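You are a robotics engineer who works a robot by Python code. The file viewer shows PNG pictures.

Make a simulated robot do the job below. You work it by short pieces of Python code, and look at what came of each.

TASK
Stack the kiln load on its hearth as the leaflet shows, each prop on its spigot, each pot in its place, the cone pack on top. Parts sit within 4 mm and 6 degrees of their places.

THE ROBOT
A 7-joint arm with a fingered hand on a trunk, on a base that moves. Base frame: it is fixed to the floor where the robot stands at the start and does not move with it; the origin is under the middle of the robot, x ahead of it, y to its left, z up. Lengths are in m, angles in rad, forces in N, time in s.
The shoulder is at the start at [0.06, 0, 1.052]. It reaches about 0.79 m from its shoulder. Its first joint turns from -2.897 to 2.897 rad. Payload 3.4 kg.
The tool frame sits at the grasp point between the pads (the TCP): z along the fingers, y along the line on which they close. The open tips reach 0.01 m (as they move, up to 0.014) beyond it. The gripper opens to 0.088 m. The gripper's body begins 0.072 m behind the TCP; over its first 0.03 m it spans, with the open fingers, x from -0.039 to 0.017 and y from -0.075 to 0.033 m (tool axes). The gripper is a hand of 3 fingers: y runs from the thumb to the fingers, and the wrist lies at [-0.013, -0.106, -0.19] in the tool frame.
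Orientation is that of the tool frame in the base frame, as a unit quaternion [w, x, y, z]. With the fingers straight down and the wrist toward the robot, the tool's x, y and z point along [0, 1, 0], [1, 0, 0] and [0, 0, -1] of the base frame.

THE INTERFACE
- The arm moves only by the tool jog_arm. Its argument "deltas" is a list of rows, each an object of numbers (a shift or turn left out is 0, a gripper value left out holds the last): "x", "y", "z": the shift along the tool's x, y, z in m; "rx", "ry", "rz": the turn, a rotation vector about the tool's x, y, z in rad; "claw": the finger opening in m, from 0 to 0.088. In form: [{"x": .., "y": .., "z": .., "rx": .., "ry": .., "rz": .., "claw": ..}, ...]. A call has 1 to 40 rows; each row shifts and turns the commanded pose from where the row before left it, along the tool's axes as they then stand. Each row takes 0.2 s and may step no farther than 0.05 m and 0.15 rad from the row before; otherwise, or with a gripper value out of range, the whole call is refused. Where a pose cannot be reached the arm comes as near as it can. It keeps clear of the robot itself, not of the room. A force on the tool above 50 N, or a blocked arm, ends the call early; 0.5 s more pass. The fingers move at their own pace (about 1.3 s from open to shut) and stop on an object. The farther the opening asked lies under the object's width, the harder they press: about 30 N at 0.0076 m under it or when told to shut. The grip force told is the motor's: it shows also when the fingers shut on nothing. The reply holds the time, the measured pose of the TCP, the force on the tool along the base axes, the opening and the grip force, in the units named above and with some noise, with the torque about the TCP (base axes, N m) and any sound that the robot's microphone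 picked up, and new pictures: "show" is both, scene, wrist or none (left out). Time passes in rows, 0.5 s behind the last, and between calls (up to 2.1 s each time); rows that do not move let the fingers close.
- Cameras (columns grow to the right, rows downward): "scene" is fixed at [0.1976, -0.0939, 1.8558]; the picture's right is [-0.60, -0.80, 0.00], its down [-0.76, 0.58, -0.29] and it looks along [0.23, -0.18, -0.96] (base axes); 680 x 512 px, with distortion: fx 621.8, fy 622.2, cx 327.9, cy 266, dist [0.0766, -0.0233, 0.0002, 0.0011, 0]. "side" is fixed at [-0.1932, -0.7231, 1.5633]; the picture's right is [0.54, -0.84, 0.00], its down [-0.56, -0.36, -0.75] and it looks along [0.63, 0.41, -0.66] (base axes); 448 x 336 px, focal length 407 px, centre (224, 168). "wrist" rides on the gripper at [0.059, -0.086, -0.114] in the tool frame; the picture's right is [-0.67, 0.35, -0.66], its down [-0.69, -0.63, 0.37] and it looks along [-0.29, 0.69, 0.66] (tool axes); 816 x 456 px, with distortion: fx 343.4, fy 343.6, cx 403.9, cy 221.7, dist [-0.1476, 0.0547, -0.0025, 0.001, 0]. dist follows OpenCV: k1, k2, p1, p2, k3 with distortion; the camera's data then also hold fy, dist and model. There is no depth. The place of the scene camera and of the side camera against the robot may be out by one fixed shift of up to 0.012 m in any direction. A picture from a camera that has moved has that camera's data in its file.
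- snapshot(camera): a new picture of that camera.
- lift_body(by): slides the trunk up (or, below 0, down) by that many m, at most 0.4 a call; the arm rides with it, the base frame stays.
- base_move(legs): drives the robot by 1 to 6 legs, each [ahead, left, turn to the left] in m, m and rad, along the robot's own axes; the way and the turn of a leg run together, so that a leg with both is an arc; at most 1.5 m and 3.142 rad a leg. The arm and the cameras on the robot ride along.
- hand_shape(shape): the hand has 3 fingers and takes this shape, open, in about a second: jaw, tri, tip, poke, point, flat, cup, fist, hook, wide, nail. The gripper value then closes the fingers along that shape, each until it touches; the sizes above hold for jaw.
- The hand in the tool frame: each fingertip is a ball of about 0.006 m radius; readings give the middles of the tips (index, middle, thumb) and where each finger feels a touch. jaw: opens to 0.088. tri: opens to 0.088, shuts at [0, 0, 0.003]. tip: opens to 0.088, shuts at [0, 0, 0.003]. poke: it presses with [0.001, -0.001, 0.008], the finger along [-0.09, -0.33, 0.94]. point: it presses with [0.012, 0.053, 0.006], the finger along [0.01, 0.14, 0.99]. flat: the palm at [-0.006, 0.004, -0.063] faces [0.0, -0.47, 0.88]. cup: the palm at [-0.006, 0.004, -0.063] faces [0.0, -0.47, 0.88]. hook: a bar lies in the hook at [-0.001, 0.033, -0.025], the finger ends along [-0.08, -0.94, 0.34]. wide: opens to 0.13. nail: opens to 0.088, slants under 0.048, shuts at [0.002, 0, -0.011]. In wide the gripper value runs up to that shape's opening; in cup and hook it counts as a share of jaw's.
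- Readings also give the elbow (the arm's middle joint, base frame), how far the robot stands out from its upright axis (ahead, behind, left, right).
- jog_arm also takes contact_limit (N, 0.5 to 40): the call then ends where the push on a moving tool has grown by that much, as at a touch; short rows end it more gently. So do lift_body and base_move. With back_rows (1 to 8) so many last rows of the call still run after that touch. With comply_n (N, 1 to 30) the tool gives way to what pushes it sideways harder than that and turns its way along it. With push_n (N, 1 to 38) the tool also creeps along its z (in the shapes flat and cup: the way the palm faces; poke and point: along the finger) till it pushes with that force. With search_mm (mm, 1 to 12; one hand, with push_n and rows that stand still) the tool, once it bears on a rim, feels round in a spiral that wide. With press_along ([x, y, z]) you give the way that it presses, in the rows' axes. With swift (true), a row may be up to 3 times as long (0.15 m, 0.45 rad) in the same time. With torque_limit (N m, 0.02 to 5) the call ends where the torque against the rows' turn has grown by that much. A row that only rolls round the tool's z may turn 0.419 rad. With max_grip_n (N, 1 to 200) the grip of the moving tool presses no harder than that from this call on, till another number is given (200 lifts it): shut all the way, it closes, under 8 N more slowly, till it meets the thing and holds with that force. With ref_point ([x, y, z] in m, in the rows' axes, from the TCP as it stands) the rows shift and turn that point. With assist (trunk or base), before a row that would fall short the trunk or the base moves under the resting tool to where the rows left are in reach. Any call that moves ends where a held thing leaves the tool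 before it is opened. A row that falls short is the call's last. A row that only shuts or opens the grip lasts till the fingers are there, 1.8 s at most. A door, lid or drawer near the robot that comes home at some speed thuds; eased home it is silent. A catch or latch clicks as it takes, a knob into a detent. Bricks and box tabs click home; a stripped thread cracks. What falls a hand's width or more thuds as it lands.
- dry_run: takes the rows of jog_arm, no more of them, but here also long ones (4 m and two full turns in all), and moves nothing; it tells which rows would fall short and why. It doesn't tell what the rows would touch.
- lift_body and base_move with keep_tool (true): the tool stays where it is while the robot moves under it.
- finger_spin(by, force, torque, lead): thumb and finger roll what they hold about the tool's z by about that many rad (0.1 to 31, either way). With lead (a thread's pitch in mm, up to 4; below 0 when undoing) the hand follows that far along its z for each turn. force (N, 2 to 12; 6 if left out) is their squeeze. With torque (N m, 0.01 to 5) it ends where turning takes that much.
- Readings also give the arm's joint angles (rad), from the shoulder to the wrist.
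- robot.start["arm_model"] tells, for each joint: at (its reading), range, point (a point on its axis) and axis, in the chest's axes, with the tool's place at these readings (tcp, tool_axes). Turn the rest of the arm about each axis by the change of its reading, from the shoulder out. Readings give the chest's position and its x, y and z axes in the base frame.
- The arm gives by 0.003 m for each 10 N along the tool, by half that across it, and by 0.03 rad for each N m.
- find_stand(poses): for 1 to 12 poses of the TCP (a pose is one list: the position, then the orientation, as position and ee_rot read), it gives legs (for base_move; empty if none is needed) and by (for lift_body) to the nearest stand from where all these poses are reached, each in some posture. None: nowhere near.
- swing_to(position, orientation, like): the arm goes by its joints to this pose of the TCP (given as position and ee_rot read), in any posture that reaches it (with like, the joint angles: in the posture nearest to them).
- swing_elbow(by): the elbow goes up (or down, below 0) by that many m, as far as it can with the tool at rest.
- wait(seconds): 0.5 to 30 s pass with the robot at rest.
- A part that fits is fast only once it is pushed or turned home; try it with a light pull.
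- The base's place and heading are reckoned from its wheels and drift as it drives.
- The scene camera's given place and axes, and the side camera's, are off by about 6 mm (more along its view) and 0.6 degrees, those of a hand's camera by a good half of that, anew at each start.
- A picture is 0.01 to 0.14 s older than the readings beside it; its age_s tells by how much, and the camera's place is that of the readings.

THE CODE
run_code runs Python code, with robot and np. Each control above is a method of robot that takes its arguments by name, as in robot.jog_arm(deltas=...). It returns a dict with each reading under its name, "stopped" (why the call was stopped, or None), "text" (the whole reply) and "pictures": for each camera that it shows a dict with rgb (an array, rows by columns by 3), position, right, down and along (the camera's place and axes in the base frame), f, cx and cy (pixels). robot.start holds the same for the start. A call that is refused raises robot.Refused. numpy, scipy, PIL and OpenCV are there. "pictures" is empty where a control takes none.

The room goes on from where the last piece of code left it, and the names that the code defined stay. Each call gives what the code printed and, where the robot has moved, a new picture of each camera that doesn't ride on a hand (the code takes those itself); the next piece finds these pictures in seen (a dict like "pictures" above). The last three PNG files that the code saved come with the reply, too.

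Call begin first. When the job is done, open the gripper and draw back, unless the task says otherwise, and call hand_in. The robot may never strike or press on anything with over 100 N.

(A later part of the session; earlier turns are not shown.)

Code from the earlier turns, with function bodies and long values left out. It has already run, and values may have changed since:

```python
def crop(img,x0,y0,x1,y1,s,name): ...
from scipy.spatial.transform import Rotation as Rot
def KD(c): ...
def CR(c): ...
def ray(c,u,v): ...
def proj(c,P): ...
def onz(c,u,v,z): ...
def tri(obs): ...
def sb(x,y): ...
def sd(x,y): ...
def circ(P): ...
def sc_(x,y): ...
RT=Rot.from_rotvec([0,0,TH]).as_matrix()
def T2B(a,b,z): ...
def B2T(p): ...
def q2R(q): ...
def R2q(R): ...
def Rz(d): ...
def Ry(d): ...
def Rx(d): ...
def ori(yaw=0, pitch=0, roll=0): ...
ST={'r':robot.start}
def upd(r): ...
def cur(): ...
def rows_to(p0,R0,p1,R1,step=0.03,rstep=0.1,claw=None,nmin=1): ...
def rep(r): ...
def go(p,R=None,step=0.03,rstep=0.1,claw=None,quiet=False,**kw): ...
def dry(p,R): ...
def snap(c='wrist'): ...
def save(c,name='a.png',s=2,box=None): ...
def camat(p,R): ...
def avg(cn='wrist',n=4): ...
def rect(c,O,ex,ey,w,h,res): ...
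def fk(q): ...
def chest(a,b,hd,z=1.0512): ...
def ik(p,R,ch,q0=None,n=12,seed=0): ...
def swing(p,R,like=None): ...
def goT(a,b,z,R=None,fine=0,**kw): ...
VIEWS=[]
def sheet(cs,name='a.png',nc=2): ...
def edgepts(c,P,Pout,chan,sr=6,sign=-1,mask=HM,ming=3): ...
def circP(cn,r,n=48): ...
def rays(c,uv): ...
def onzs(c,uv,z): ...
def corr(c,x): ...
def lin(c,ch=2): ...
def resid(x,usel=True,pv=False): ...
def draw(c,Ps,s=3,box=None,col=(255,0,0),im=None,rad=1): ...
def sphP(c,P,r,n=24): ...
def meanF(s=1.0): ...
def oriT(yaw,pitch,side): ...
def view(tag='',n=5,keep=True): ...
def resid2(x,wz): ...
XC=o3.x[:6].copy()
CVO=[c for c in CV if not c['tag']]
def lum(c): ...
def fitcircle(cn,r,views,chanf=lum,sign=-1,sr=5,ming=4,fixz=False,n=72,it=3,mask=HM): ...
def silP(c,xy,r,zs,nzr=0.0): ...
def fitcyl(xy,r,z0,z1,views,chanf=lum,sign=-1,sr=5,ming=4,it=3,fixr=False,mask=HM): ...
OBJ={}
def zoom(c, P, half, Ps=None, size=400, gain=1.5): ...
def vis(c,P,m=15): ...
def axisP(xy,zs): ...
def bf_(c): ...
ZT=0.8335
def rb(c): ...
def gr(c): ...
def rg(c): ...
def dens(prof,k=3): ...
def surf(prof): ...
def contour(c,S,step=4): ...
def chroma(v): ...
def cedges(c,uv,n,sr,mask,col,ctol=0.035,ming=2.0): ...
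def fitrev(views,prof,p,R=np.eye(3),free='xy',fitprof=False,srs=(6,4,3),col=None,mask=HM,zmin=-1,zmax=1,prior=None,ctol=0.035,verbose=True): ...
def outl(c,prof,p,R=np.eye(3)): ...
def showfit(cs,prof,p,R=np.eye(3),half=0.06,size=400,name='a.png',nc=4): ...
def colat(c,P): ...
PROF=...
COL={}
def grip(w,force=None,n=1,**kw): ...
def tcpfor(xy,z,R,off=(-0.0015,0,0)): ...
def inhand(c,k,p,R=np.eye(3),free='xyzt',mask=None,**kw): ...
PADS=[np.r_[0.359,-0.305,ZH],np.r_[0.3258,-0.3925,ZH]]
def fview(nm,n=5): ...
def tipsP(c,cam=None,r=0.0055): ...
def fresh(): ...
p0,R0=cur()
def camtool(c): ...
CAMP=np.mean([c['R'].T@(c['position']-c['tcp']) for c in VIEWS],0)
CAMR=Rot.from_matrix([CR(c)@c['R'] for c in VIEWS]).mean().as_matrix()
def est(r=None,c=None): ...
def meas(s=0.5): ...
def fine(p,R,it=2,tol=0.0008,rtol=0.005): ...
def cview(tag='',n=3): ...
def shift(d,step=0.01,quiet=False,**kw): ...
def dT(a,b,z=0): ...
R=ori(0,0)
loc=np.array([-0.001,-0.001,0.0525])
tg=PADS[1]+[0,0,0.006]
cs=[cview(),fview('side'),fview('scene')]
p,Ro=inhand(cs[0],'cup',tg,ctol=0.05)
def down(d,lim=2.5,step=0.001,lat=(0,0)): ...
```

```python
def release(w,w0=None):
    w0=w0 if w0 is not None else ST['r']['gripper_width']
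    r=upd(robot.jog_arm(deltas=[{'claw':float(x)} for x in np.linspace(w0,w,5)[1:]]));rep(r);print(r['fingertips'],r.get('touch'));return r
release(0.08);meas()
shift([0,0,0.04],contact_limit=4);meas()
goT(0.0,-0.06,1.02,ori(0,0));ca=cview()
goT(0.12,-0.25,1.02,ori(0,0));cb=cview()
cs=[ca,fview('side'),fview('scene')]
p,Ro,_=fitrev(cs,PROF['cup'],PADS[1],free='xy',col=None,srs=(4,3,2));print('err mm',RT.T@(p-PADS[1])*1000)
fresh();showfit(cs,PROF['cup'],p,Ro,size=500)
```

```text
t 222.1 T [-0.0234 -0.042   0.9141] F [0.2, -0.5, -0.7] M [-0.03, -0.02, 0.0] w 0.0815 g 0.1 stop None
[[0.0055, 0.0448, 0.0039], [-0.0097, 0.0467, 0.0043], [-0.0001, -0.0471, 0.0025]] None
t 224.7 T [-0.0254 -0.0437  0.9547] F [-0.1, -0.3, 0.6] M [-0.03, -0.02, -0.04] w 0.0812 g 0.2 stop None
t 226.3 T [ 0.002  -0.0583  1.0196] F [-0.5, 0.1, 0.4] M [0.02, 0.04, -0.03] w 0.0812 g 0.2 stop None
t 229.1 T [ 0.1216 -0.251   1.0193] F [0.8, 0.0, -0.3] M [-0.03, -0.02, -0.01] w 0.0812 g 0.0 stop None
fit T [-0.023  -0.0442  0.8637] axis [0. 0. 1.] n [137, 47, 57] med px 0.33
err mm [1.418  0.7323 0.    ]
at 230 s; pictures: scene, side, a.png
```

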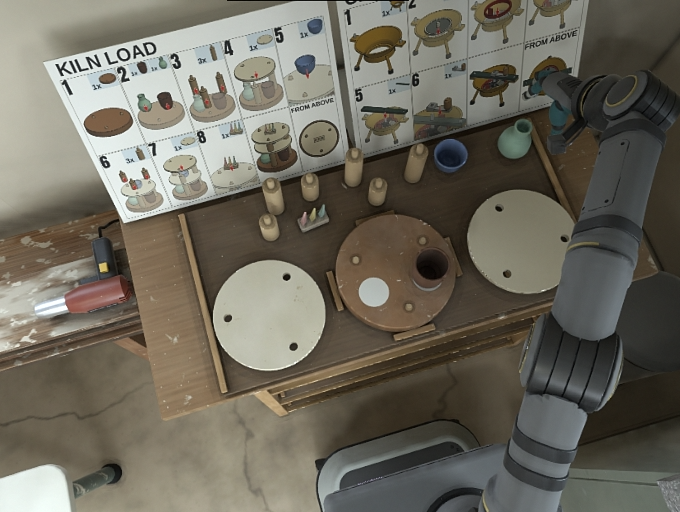

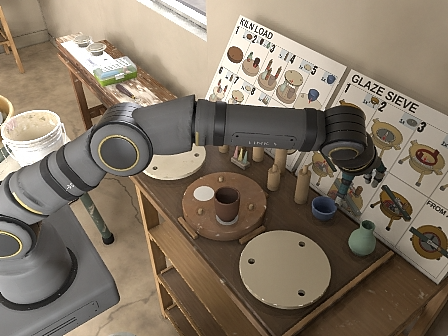

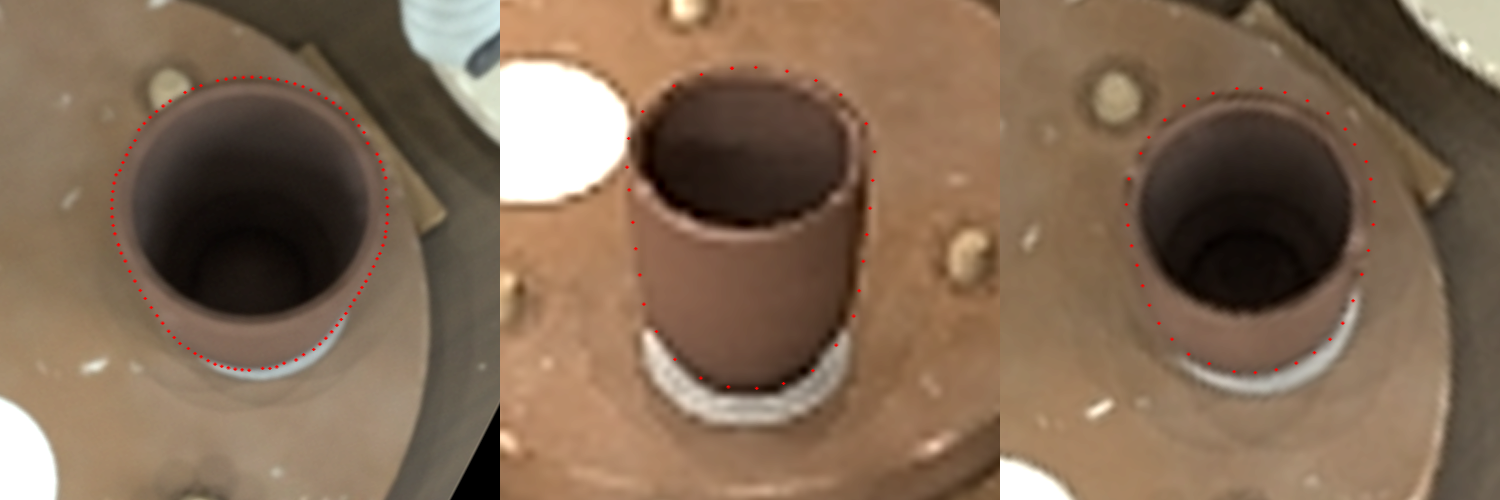

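```python
PLACED={'cup':p.copy()}
R=ori(0,0)
print(dry(tcpfor(OBJ['vase'],ZT+0.071,R),R)[:200])
go(tcpfor(OBJ['vase'],0.945,R),R,claw=0.05);meas()
c=cview()
p,Ro,_=fitrev([c,cb],PROF['vase'],np.r_[OBJ['vase'],ZT],free='xy',col=COL['vase'],ctol=0.05,mask=None,srs=(4,3,2));print(RT.T@(p-np.r_[OBJ['vase'],ZT])*1000)
OBJ['vase']=0.5*(OBJ['vase']+p[:2])
fine(tcpfor(OBJ['vase'],0.93,R),R,it=1)
r=go(tcpfor(OBJ['vase'],ZT+0.071,R),R,step=0.008,contact_limit=4)
fine(tcpfor(OBJ['vase'],ZT+0.071,R),R)
c=cview();fresh();save(c,'a.png',2)
```

```text
would fall short: row 3 (row 3: the arm is stretched; short by 0.008 m and 0.0 rad; another posture of the arm reaches the last pose; with assist the robot looks for a place from which the rows are in
t 231.1 T [ 0.159  -0.268   0.9578] F [0.1, -0.6, -0.4] M [0.0, 0.01, 0.02] w 0.0498 g 0.0 stop None
fit T [ 0.1664 -0.276   0.8335] axis [0. 0. 1.] n [144, 90] med px 0.44
[ 0.2947 -1.3199  0.    ]
fine 1 err mm [  7.2  -4.3 -18.4] mrad [1.9 3.2 5.8] F [-0.19  0.04  0.16]
t 235.9 T [ 0.1633 -0.2704  0.911 ] F [-0.4, 0.0, 0.2] M [0.01, 0.02, -0.01] w 0.0498 g 0.1 stop None
fine 2 err mm [ 2.2 -2.4 -1. ] mrad [ 4.1 -5.3 -5.3] F [-0.01 -0.32 -0.1 ]
at 241 s; pictures: scene, side, a.png
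```

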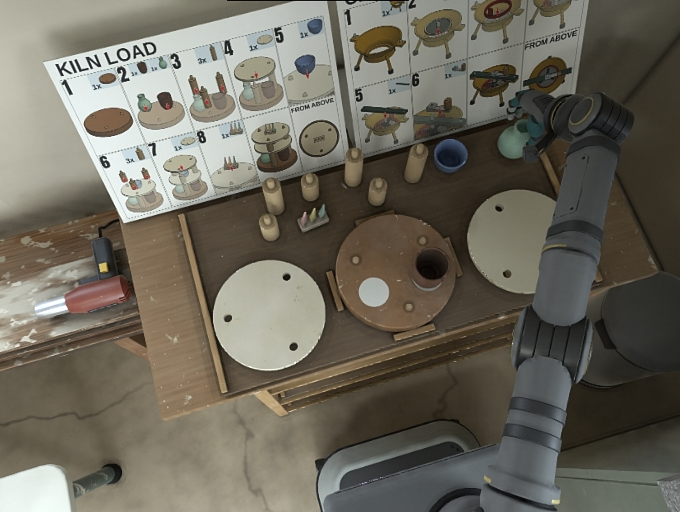

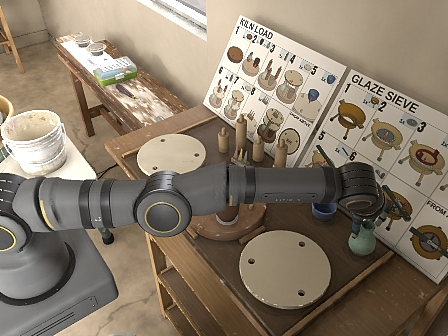

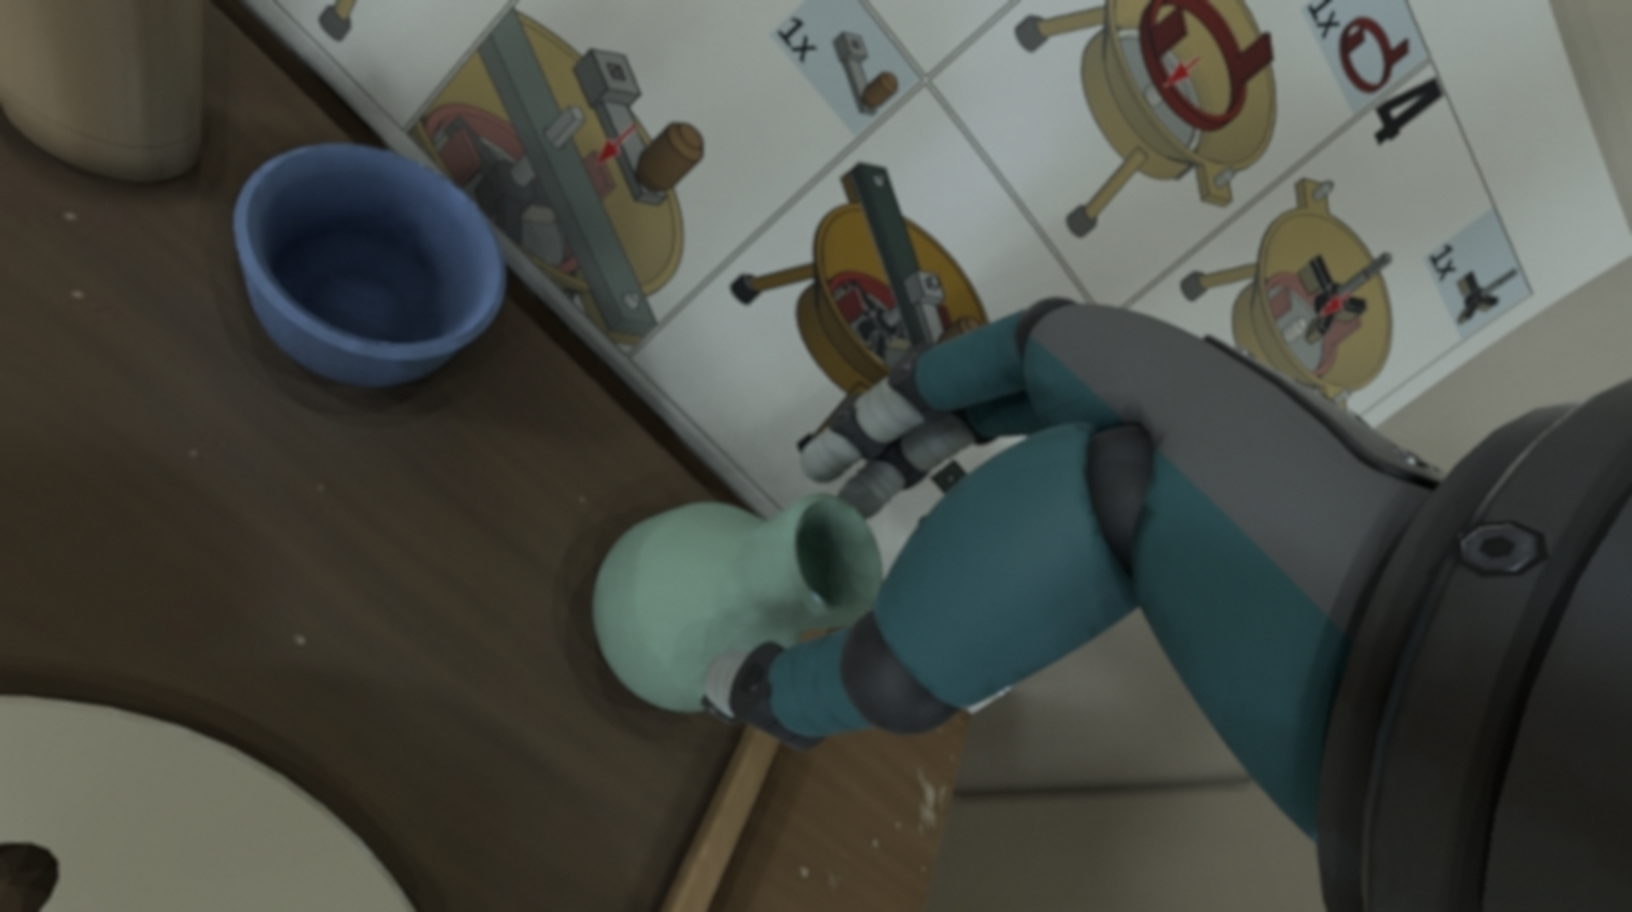

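```python
shift([0,0,0.04],step=0.008,contact_limit=3);meas()
R=ori(-28,0)
print(dry(tcpfor(OBJ['vase'],0.945,R),R)[:200])
go(tcpfor(OBJ['vase'],0.945,R),R);fine(tcpfor(OBJ['vase'],0.945,R),R,it=1);print(ST['r']['joint angles'],ST['r']['trunk travel left (down, up)'])
print(dry(tcpfor(OBJ['vase'],ZT+0.071,R),R)[:200])
```

```text
t 242.8 T [ 0.1618 -0.2701  0.9314] F [-0.2, -0.7, -0.6] M [-0.05, 0.02, -0.01] w 0.0498 g 0.1 stop None
every row is in reach
fingertips at the last pose, as now bent (base frame): [[0.448, -0.693, 0.942], [0.438, -0.702, 0.943], [0.404, -0.65, 0.943]]
t 244.8 T [ 0.1664 -0.2745  0.9442] F [-0.6, -0.1, 0.6] M [0.0, -0.01, 0.02] w 0.0498 g 0.0 stop None
fine 1 err mm [ 0.5 -0.1  0.3] mrad [-2.1 -3.7  1.1] F [-0.27  0.04  0.1 ]
[0.314, 1.122, -0.513, 0.693, 0.599, 0.771, -0.223] [-0.541, 0.049]
every row is in reach
fingertips at the last pose, as now bent (base frame): [[0.449, -0.693, 0.902], [0.438, -0.703, 0.903], [0.404, -0.65, 0.903]]
at 246 s; pictures: scene, side
```

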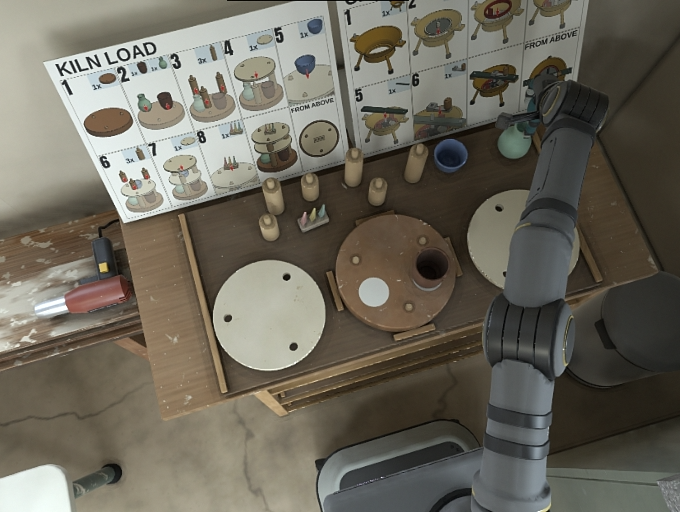

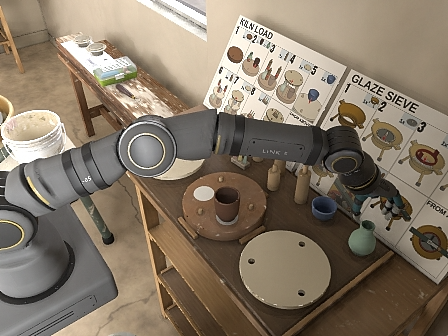

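```python
def inhand(c,k,p,R=np.eye(3),free='xyzt',mask=None,**kw):
    p,R,_=fitrev([c],PROF[k],p,R,free=free,col=COL.get(k,COL.get('prop')),mask=mask,**kw)
    loc=c['R'].T@(p-c['tcp']);ax=c['R'].T@R[:,2];print('in tool: base',loc,'axis',ax);ST['loc']=loc;ST['ax']=ax
    return p,R
r=go(tcpfor(OBJ['vase'],ZT+0.071,R),R,step=0.008,contact_limit=4)
fine(tcpfor(OBJ['vase'],ZT+0.071,R),R)
grip(0.0,12);grip(0.0,12)
p0,R0=meas()
shift([0,0,0.03],step=0.005);meas(1.5);print(ST['F'],ST['r']['fingertips'],ST['r'].get('touch'))
c=cview()
p,Ro=inhand(c,'vase',np.r_[OBJ['vase'],ZT]+(c['tcp']-p0),ctol=0.05)
fresh();showfit([c,fview('side')],PROF['vase'],p,Ro,size=600)
```

```text
t 248.6 T [ 0.1684 -0.2745  0.9065] F [-0.7, -0.1, 0.7] M [0.0, 0.0, 0.03] w 0.0498 g 0.1 stop None
fine 2 err mm [-1.2 -0.4  1.4] mrad [2.4 2.8 1.2] F [-0.25  0.01  0.3 ]
t 253.8 T [ 0.1674 -0.2735  0.903 ] F [-0.7, -0.1, -0.7] M [0.0, -0.03, 0.01] w 0.0186 g 12.0 stop None
tips [[0.0045, 0.0137, 0.0028], [-0.0104, 0.0155, 0.0032], [-0.0001, -0.0182, 0.0026]] [('touch', [[0.0031, 0.0113, 0.0023], [-0.0088, 0.0112, 0.0031], [-0.0008, -0.0153, 0.0015]])]
t 254.1 T [ 0.1674 -0.2735  0.903 ] F [-0.1, 0.5, 0.3] M [0.02, 0.0, 0.0] w 0.0186 g 12.0 stop None
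tips [[0.0045, 0.0137, 0.0028], [-0.0104, 0.0155, 0.0032], [-0.0001, -0.0182, 0.0026]] [('touch', [[0.0028, 0.0106, 0.0032], [-0.0089, 0.0112, 0.0027], [-0.0008, -0.0155, 0.0016]])]
t 256.6 T [ 0.1673 -0.2736  0.9357] F [-0.5, 0.4, -0.7] M [0.01, -0.02, -0.02] w 0.0186 g 12.6 stop None
[-0.23 -0.04 -0.89] [[0.0045, 0.0137, 0.0028], [-0.0092, 0.0152, 0.0039], [-0.0001, -0.0182, 0.0026]] [[0.0027, 0.0104, 0.003], [-0.0082, 0.0109, 0.003], [-0.0012, -0.0152, 0.0015]]
fit T [ 0.1653 -0.2739  0.8662] axis [-0.009 -0.023  1.   ] n [170] med px 0.37
in tool: base [-0.0008 -0.0021  0.0698] axis [-0.0241  0.0089 -0.9997]
at 259 s; pictures: scene, side, a.png
```

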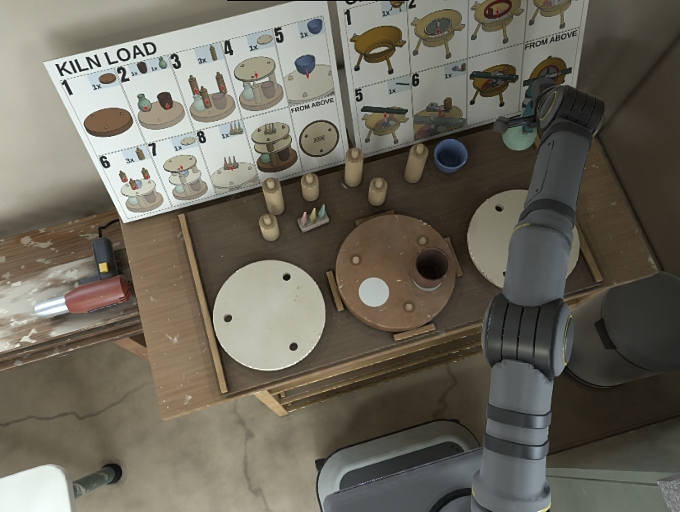

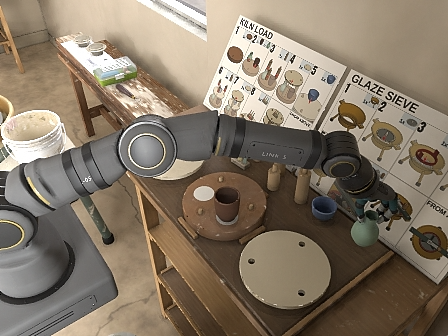

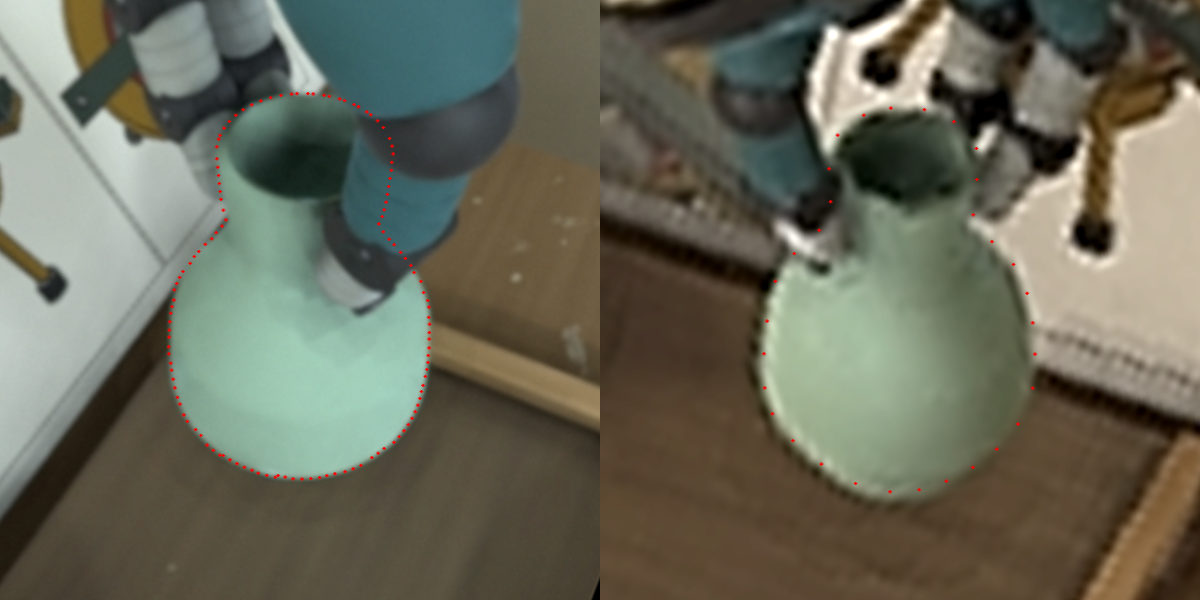

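```python
loc=ST['loc'].copy();ax=ST['ax'].copy()
def gos(p,R,**kw):
    t=dry(p,R)
    if not t.startswith('every'): raise RuntimeError(t)
    r=go(p,R,**kw);meas();return r
gos(T2B(0.14,-0.26,0.99),R,step=0.015)
gos(T2B(0.05,-0.15,1.04),ori(-15,0),step=0.02)
R=ori(0,0)
tg=PADS[0]+[0,0,0.005]
gos(np.r_[(tg-R@loc)[:2],1.04],R,step=0.02)
gos(tg+[0,0,0.02]-R@loc,R,step=0.015,contact_limit=4)
gos(tg-R@loc,R,step=0.005,contact_limit=3)
def hovercheck(k,tg,ctol=0.05,use=('side','scene'),size=500,**kw):
    cs=[cview()]+[fview(n) for n in use];c=cs[0]
    a=c['R']@ST['ax'];R0=Rot.align_vectors([a],[[0,0,1]])[0].as_matrix()
    p,Ro=inhand(c,k,c['tcp']+c['R']@ST['loc'],R0,ctol=ctol,**kw);e=p-tg;print('err mm',(RT.T@e*1000).round(1))
    fresh();showfit(cs,PROF[k],p,Ro,size=size);return e,p,Ro,cs
e,p,Ro,cs=hovercheck('vase',tg)
```

```text
t 260.1 T [ 0.1405 -0.2599  0.9902] F [-0.5, -0.6, -0.6] M [-0.02, 0.03, 0.02] w 0.0181 g 12.1 stop None
t 263.6 T [ 0.0493 -0.1509  1.0386] F [0.1, -0.2, -1.0] M [0.01, -0.01, 0.0] w 0.0184 g 12.2 stop None
t 267.0 T [-0.0214  0.049   1.0409] F [-0.4, 1.0, -0.8] M [0.01, -0.01, -0.02] w 0.0184 g 12.0 stop None
t 271.4 T [-0.0245  0.0507  0.9587] F [-0.6, -0.5, -0.5] M [-0.01, -0.03, -0.03] w 0.0177 g 11.8 stop None
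t 273.4 T [-0.0216  0.049   0.9374] F [-0.4, 0.1, -1.2] M [0.01, 0.02, -0.01] w 0.0177 g 12.4 stop None
fit T [-0.0231  0.0423  0.8687] axis [-0.004  0.043  0.999] n [163] med px 0.26
in tool: base [-0.0058 -0.0016  0.0697] axis [ 0.0367 -0.0005 -0.9993]
err mm [ 1.1 -6.3  0. ]
at 274 s; pictures: scene, side, a.png
```

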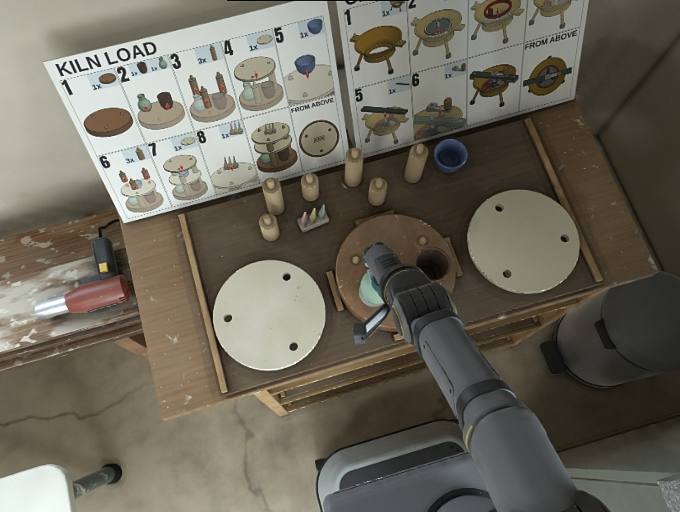

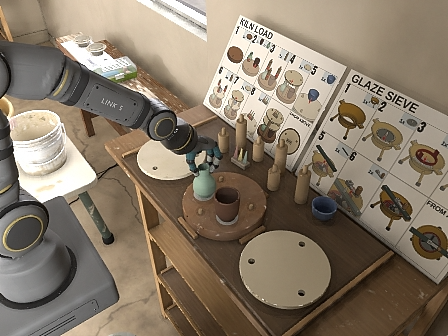

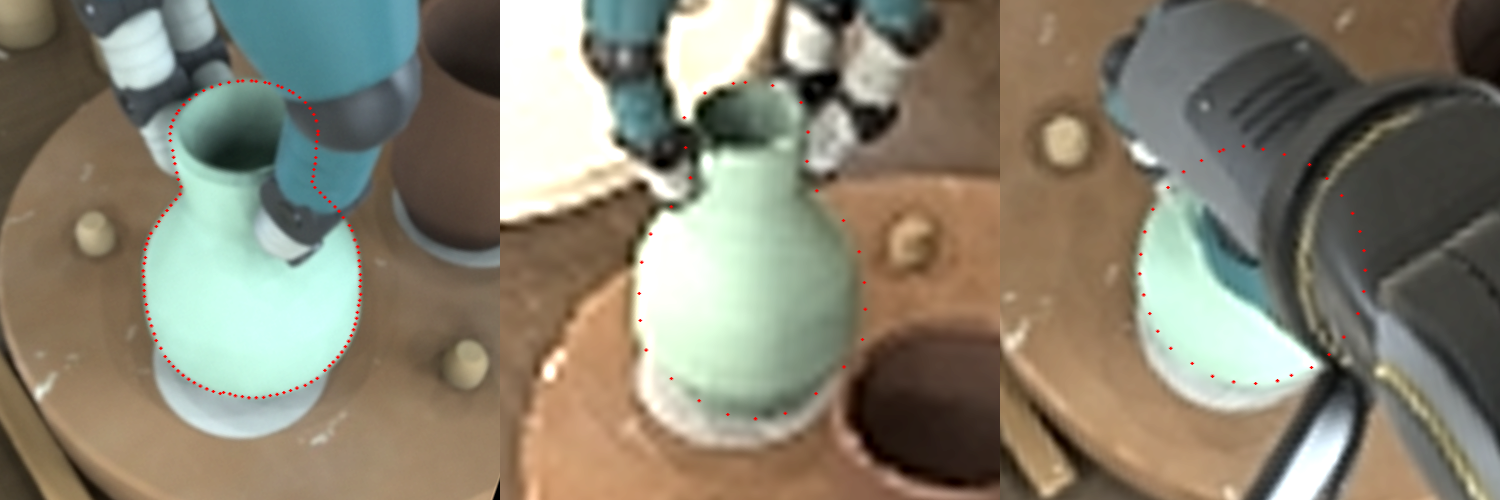

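```python
meas(2)
e,p,Ro,cs=hovercheck('vase',tg)
def align(tg,p,Ro,c,g=1.0,tilt=True):
    # move so that the part's base p goes to tg and its axis upright
    dR=Rot.align_vectors([[0,0,1]],[Ro[:,2]])[0].as_matrix() if tilt else np.eye(3)
    p1=tg+dR@(c['tcp']-p);R1=dR@c['R']
    rows=rows_to(c['tcp'],c['R'],p1,R1,0.003,0.02)
    r=upd(robot.jog_arm(deltas=rows));meas();return r
align(tg,p,Ro,cs[0]);meas(1)
e,p,Ro,cs=hovercheck('vase',tg)
```

```text
fit T [-0.0231  0.0423  0.8687] axis [-0.001  0.043  0.999] n [163] med px 0.27
in tool: base [-0.0058 -0.0016  0.0698] axis [ 0.0366  0.0017 -0.9993]
err mm [ 1.  -6.4 -0. ]
fit T [-0.0254  0.0505  0.869 ] axis [ 0.02  -0.027  0.999] n [170] med px 0.35
in tool: base [-0.004  -0.0025  0.0696] axis [ 0.0111  0.0184 -0.9998]
err mm [-1.3  1.9  0.3]
at 280 s; pictures: scene, side, a.png
```

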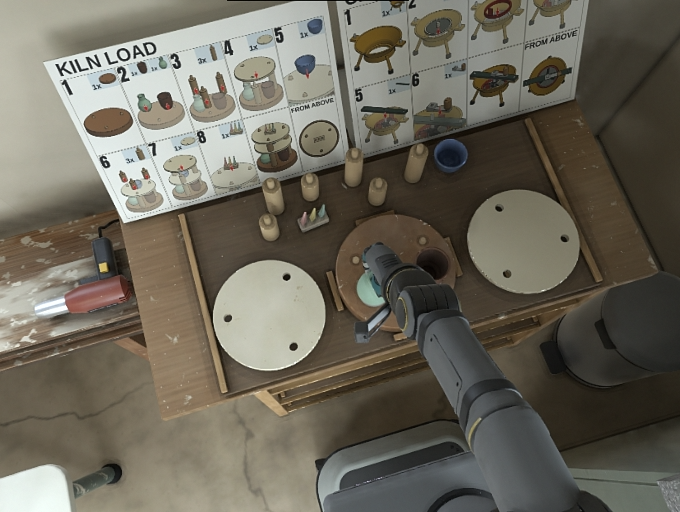

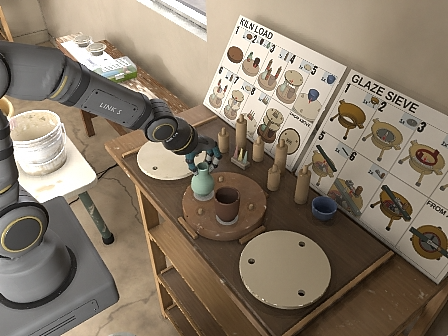

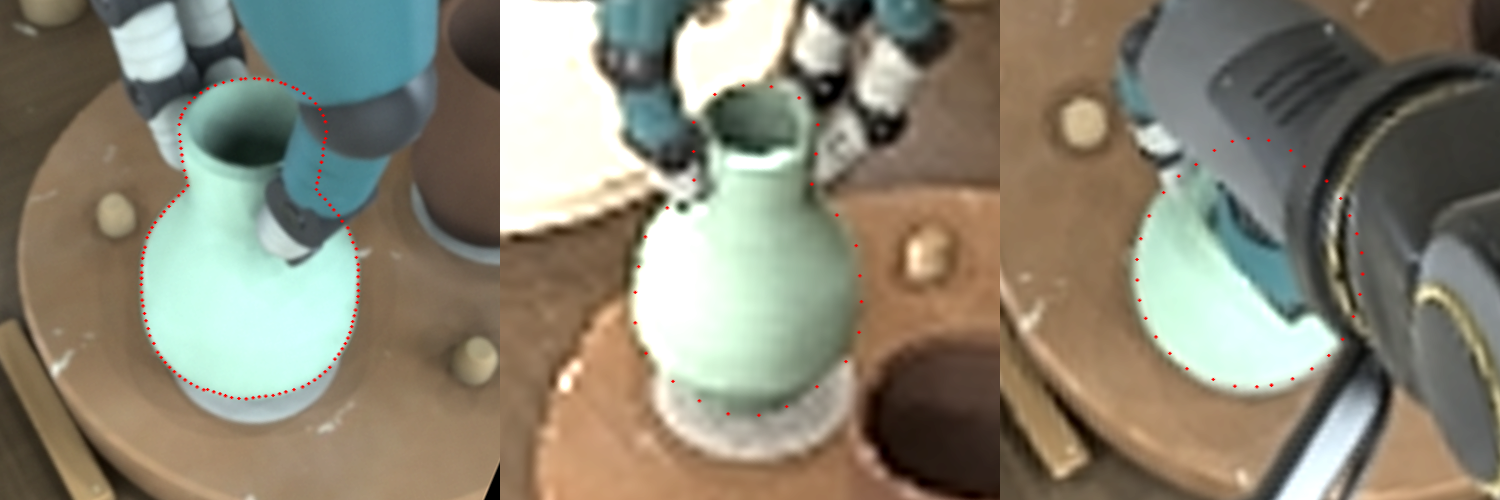

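```python
shift(-np.r_[e[:2],0]*0.85,step=0.002);meas()
down(0.009,2.0)
e,p,Ro,cs=hovercheck('vase',PADS[0])
```

```text
t 280.7 T [-0.0214  0.0492  0.9386] F [-0.1, 0.0, -2.0] M [-0.02, 0.02, 0.02] w 0.0185 g 11.4 stop None
t 283.6 T [-0.0216  0.0515  0.9328] F [0.0, 0.0, -0.3] M [0.03, 0.05, 0.0] w 0.0182 g 11.7 stop stopped in row 10: the force on the tool changed by as much as was asked; the commanded pose now lies on the row's line, as far along as the tool got
after [-0.0212  0.0512  0.9328] F [-0.01  0.05 -0.87]
fit T [-0.0236  0.0482  0.863 ] axis [ 0.018 -0.     1.   ] n [167] med px 0.36
in tool: base [-0.0056 -0.0025  0.0696] axis [ 0.0374  0.0168 -0.9992]
err mm [ 0.5 -0.4 -0.7]
at 285 s; pictures: scene, side, a.png
```

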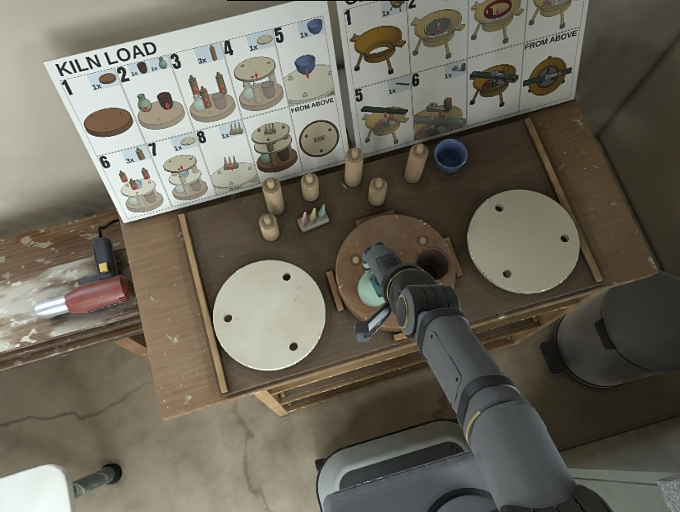

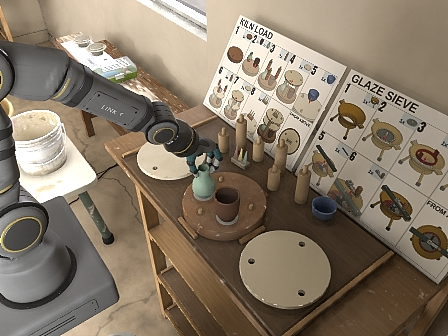

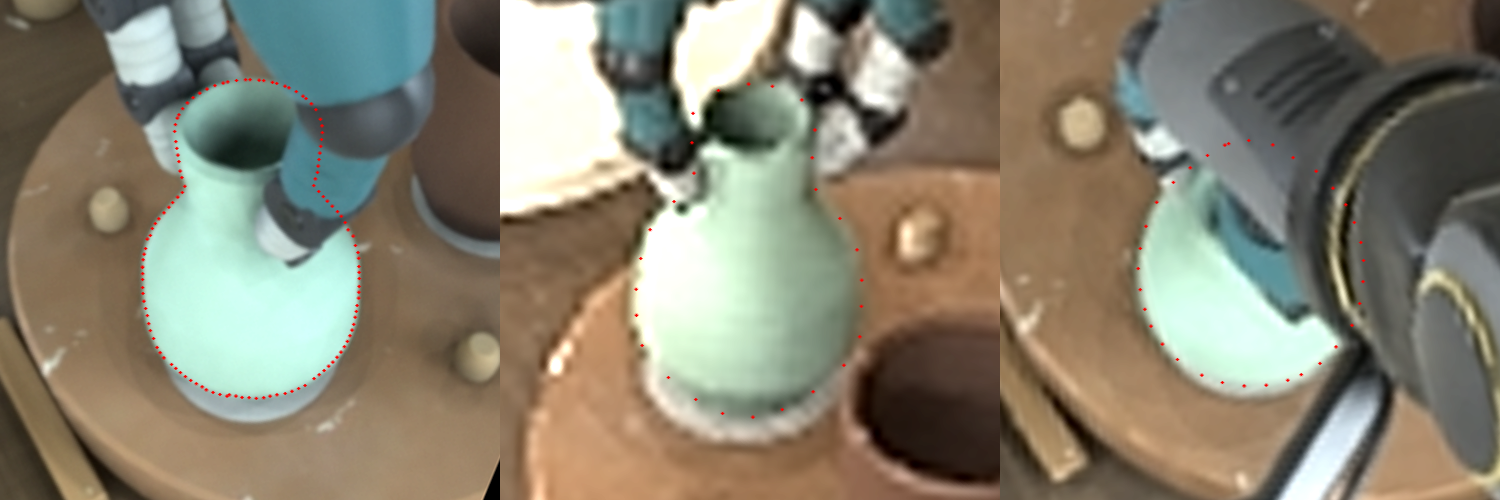

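```python
shift([0,0,-0.0006]);meas(1);print(ST['F'])
release(0.048);meas()
shift([0,0,0.035],contact_limit=3);meas()
gos(T2B(0.02,0.02,1.03),ori(0,0));ca=cview()
gos(T2B(0.15,0.15,1.02),ori(0,0));cb=cview()
cs=[ca,fview('side'),fview('scene')]
p,Ro,_=fitrev(cs,PROF['vase'],PADS[0],free='xy',col=None,srs=(4,3,2),mask=None);print('err mm',RT.T@(p-PADS[0])*1000);PLACED['vase']=p.copy()
fresh();showfit(cs,PROF['vase'],p,Ro,size=500);save(cb,'b.png',2)
```

```text
t 285.0 T [-0.0216  0.0516  0.9328] F [-0.7, -0.4, -0.5] M [0.01, 0.0, 0.01] w 0.0182 g 12.0 stop None
[-0.07  0.09 -0.32]
t 288.4 T [-0.0218  0.0518  0.9327] F [1.1, 0.4, 0.5] M [0.0, -0.03, 0.0] w 0.047 g 0.0 stop None
[[0.0055, 0.0297, 0.0046], [-0.0087, 0.0297, 0.0031], [-0.0007, -0.03, 0.0035]] None
t 290.8 T [-0.0226  0.0497  0.9659] F [1.2, -1.1, -0.5] M [-0.04, 0.02, 0.02] w 0.0472 g 0.1 stop None
t 292.5 T [0.0201 0.0187 1.0311] F [-0.3, 0.6, 1.6] M [0.0, 0.0, -0.01] w 0.0473 g 0.2 stop None
t 295.5 T [0.1499 0.1499 1.0181] F [-0.2, -0.5, 0.3] M [-0.02, 0.01, -0.01] w 0.0473 g 0.0 stop None
fit T [-0.0246  0.0482  0.8637] axis [0. 0. 1.] n [132, 42, 39] med px 0.34
err mm [-0.4209 -0.3744  0.    ]
at 297 s; pictures: scene, side, a.png, b.png
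```

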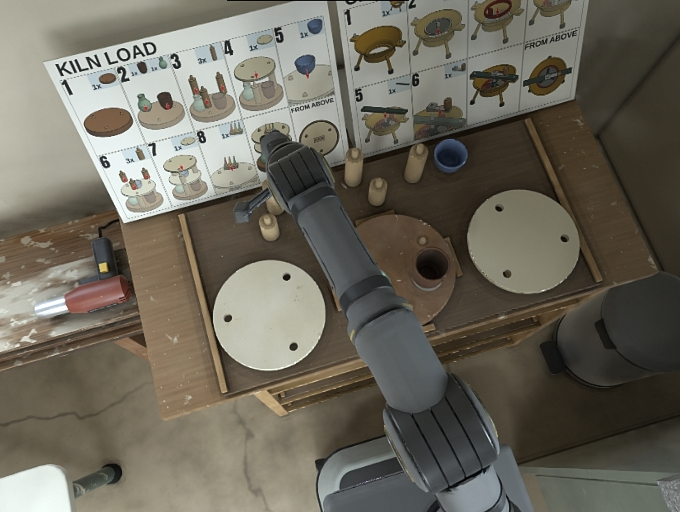

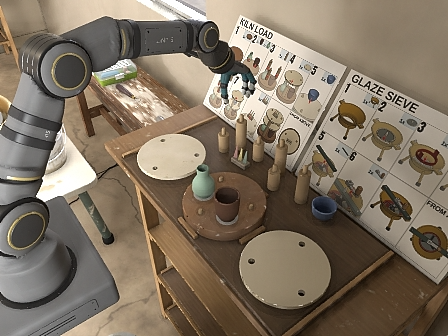

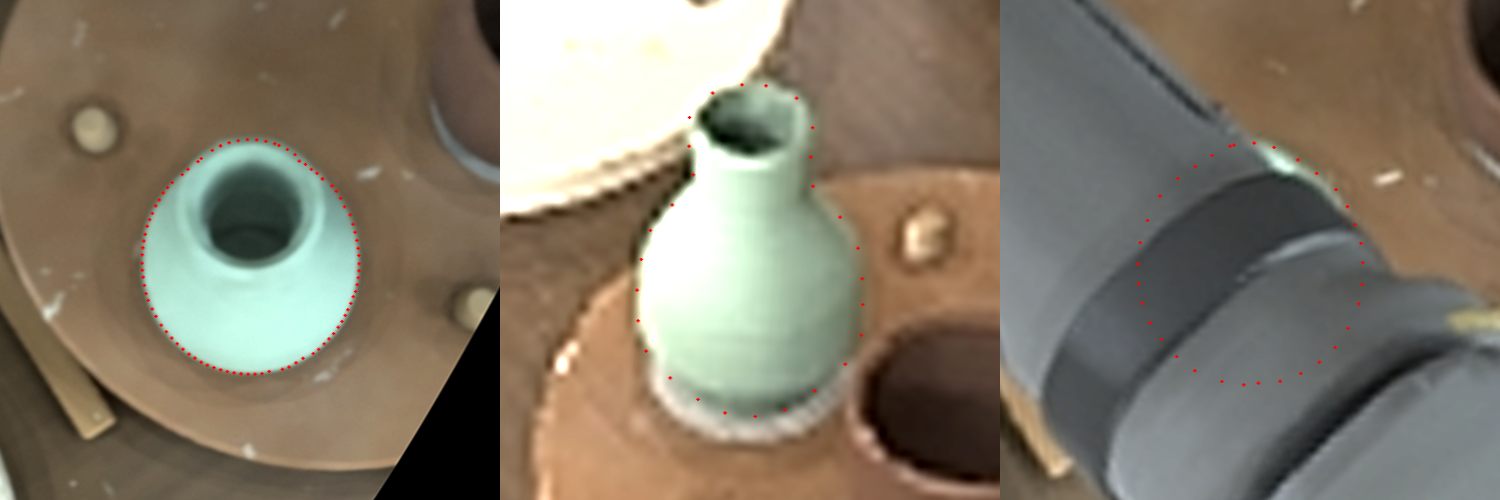

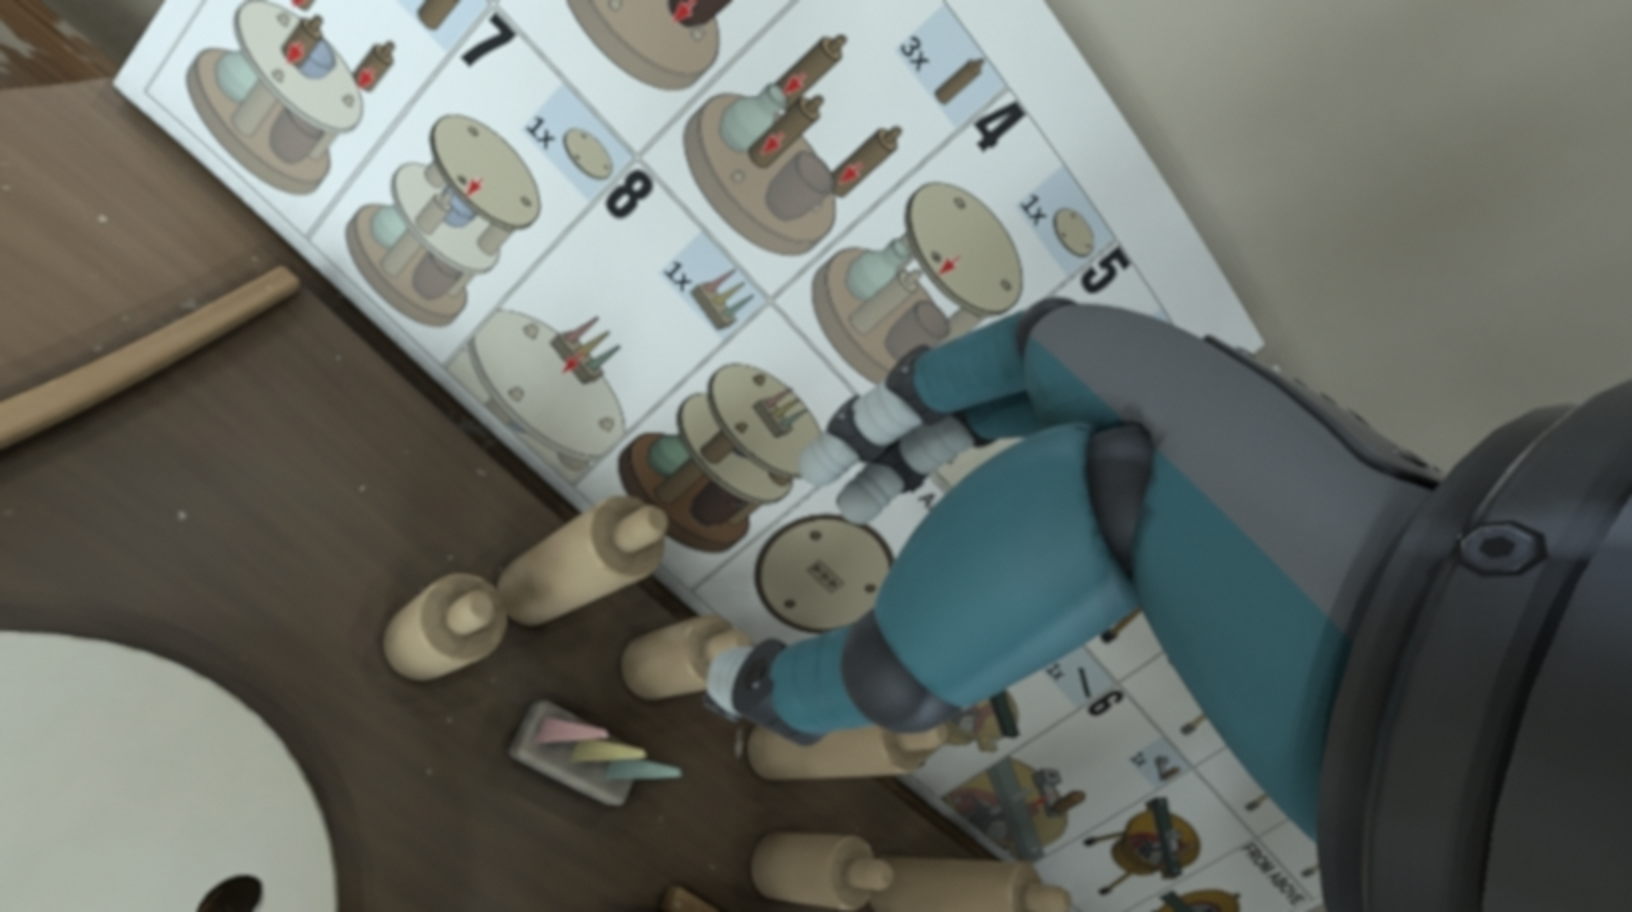

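```python
COL['prop']=colat(cb,np.r_[OBJ['T1'],0.88]+dT(-0.015,0));print(COL['prop'])
for k in ('T1','T2','T3','s1','s2','s3'):
    P=np.r_[OBJ[k],0.88];cs=sorted([c for c in CVO+[cb] if vis(c,P,30)],key=lambda c:np.linalg.norm(c['position']-P))[:6]
    p,_,pr=fitrev(cs,PROF['tall' if k[0]=='T' else 'short'],np.r_[OBJ[k],ZT],free='xyz',col=COL['prop'],ctol=0.03,srs=(3,2));print(k,(RT.T@(p-np.r_[OBJ[k],ZT])*1000).round(1))
def pickprop(k,yaw,h,force=18,kind='tall',zb=ZT,off=(-0.0018,-0.001,0),w=0.05):
    R=ori(yaw,0);top=PROF[kind][-1][0]
    gos(tcpfor(OBJ[k],max(zb+top+0.025,0.975),R,off),R,claw=w)
    if zb+top+0.025<0.97: gos(tcpfor(OBJ[k],zb+top+0.02,R,off),R,contact_limit=4,step=0.01)
    fine(tcpfor(OBJ[k],cur()[0][2],R,off),R,it=1)
    r=gos(tcpfor(OBJ[k],zb+h,R,off),R,step=0.008,contact_limit=3)
    if r['stopped']: raise RuntimeError('touch')
    fine(tcpfor(OBJ[k],zb+h,R,off),R,it=1)
    grip(0.0,force);grip(0.0,force)
    p0,R0=meas();ST['h']=p0[2]-zb
    shift([0,0,0.025],step=0.005);meas(1.5);print(ST['F'],ST['r']['fingertips'],ST['r'].get('touch'),'h',ST['h'])
    c=cview()
    p,Ro=inhand(c,kind,np.r_[OBJ[k],zb]+(c['tcp']-p0),ctol=0.035)
    fresh();showfit([c,fview('side')],PROF[kind],p,Ro,size=600,half=0.07)
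pickprop('T1',15,0.083)
```

```text
[0.3644 0.336  0.2695]
fit T [0.1809 0.1626 0.8342] axis [0. 0. 1.] n [94, 121, 90, 121, 119, 89] med px 0.33
T1 [-0.3 -0.3  0.7]
fit T [0.1935 0.0157 0.834 ] axis [0. 0. 1.] n [137, 99, 90, 100, 108, 77] med px 0.25
T2 [-0.3 -0.2  0.5]
fit T [ 0.1689 -0.0888  0.8338] axis [0. 0. 1.] n [105, 119, 134, 127, 59, 108] med px 0.21
T3 [-0.  -0.1  0.3]
fit T [0.1365 0.184  0.8348] axis [0. 0. 1.] n [76, 64, 98, 87, 69] med px 0.42
s1 [-0.2 -0.3  1.3]
fit T [0.1882 0.0962 0.8343] axis [0. 0. 1.] n [74, 62, 81, 91, 44, 76] med px 0.36
s2 [-0.5 -0.4  0.8]
fit T [ 0.1461 -0.0133  0.8339] axis [0. 0. 1.] n [69, 102, 95, 100, 69, 63] med px 0.24
s3 [-0.1 -0.   0.4]
t 297.7 T [0.182  0.1657 0.9736] F [-0.1, -0.2, -0.5] M [0.01, -0.02, -0.02] w 0.0501 g 0.0 stop None
fine 1 err mm [-0.1 -0.6 -0.2] mrad [ 0.4  2.7 -1.8] F [0.06 0.31 0.17]
t 302.5 T [0.1815 0.1645 0.9163] F [0.2, 0.1, -0.5] M [0.02, -0.04, 0.02] w 0.0501 g 0.1 stop None
fine 1 err mm [-0.4 -0.5  0.7] mrad [ 1.9  1.5 -2.1] F [0.36 0.17 0.02]
t 306.2 T [0.1807 0.1652 0.9168] F [0.5, -0.3, 0.8] M [0.0, 0.0, 0.0] w 0.0207 g 17.6 stop None
tips [[0.0063, 0.0138, 0.0033], [-0.009, 0.016, 0.0029], [-0.0001, -0.0194, 0.0029]] [('touch', [[0.0036, 0.012, 0.0021], [-0.0092, 0.0129, 0.0024], [-0.0012, -0.0159, 0.003]])]
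t 306.5 T [0.1807 0.1652 0.9169] F [0.4, 0.0, -0.3] M [-0.02, 0.01, 0.02] w 0.0196 g 18.4 stop None
tips [[0.0063, 0.0138, 0.0033], [-0.009, 0.016, 0.0029], [-0.0001, -0.0194, 0.0029]] [('touch', [[0.0051, 0.0124, 0.004], [-0.0078, 0.0133, 0.003], [-0.0011, -0.0163, 0.003]])]
t 308.7 T [0.1822 0.1647 0.9411] F [0.4, -0.1, -1.1] M [0.0, 0.01, -0.01] w 0.0192 g 18.0 stop None
[-0.02  0.05 -1.19] [[0.0063, 0.0152, 0.0038], [-0.009, 0.016, 0.0029], [0.0007, -0.019, 0.0021]] [[0.0038, 0.0124, 0.0032], [-0.0076, 0.0129, 0.003], [-0.0004, -0.0141, 0.0025]] h 0.08215391626520285
fit T [0.1789 0.1628 0.861 ] axis [ 0.008 -0.014  1.   ] n [135] med px 0.12
in tool: base [-0.0016 -0.0026  0.082 ] axis [-0.0163  0.0057 -0.9999]
at 311 s; pictures: scene, side, a.png
```

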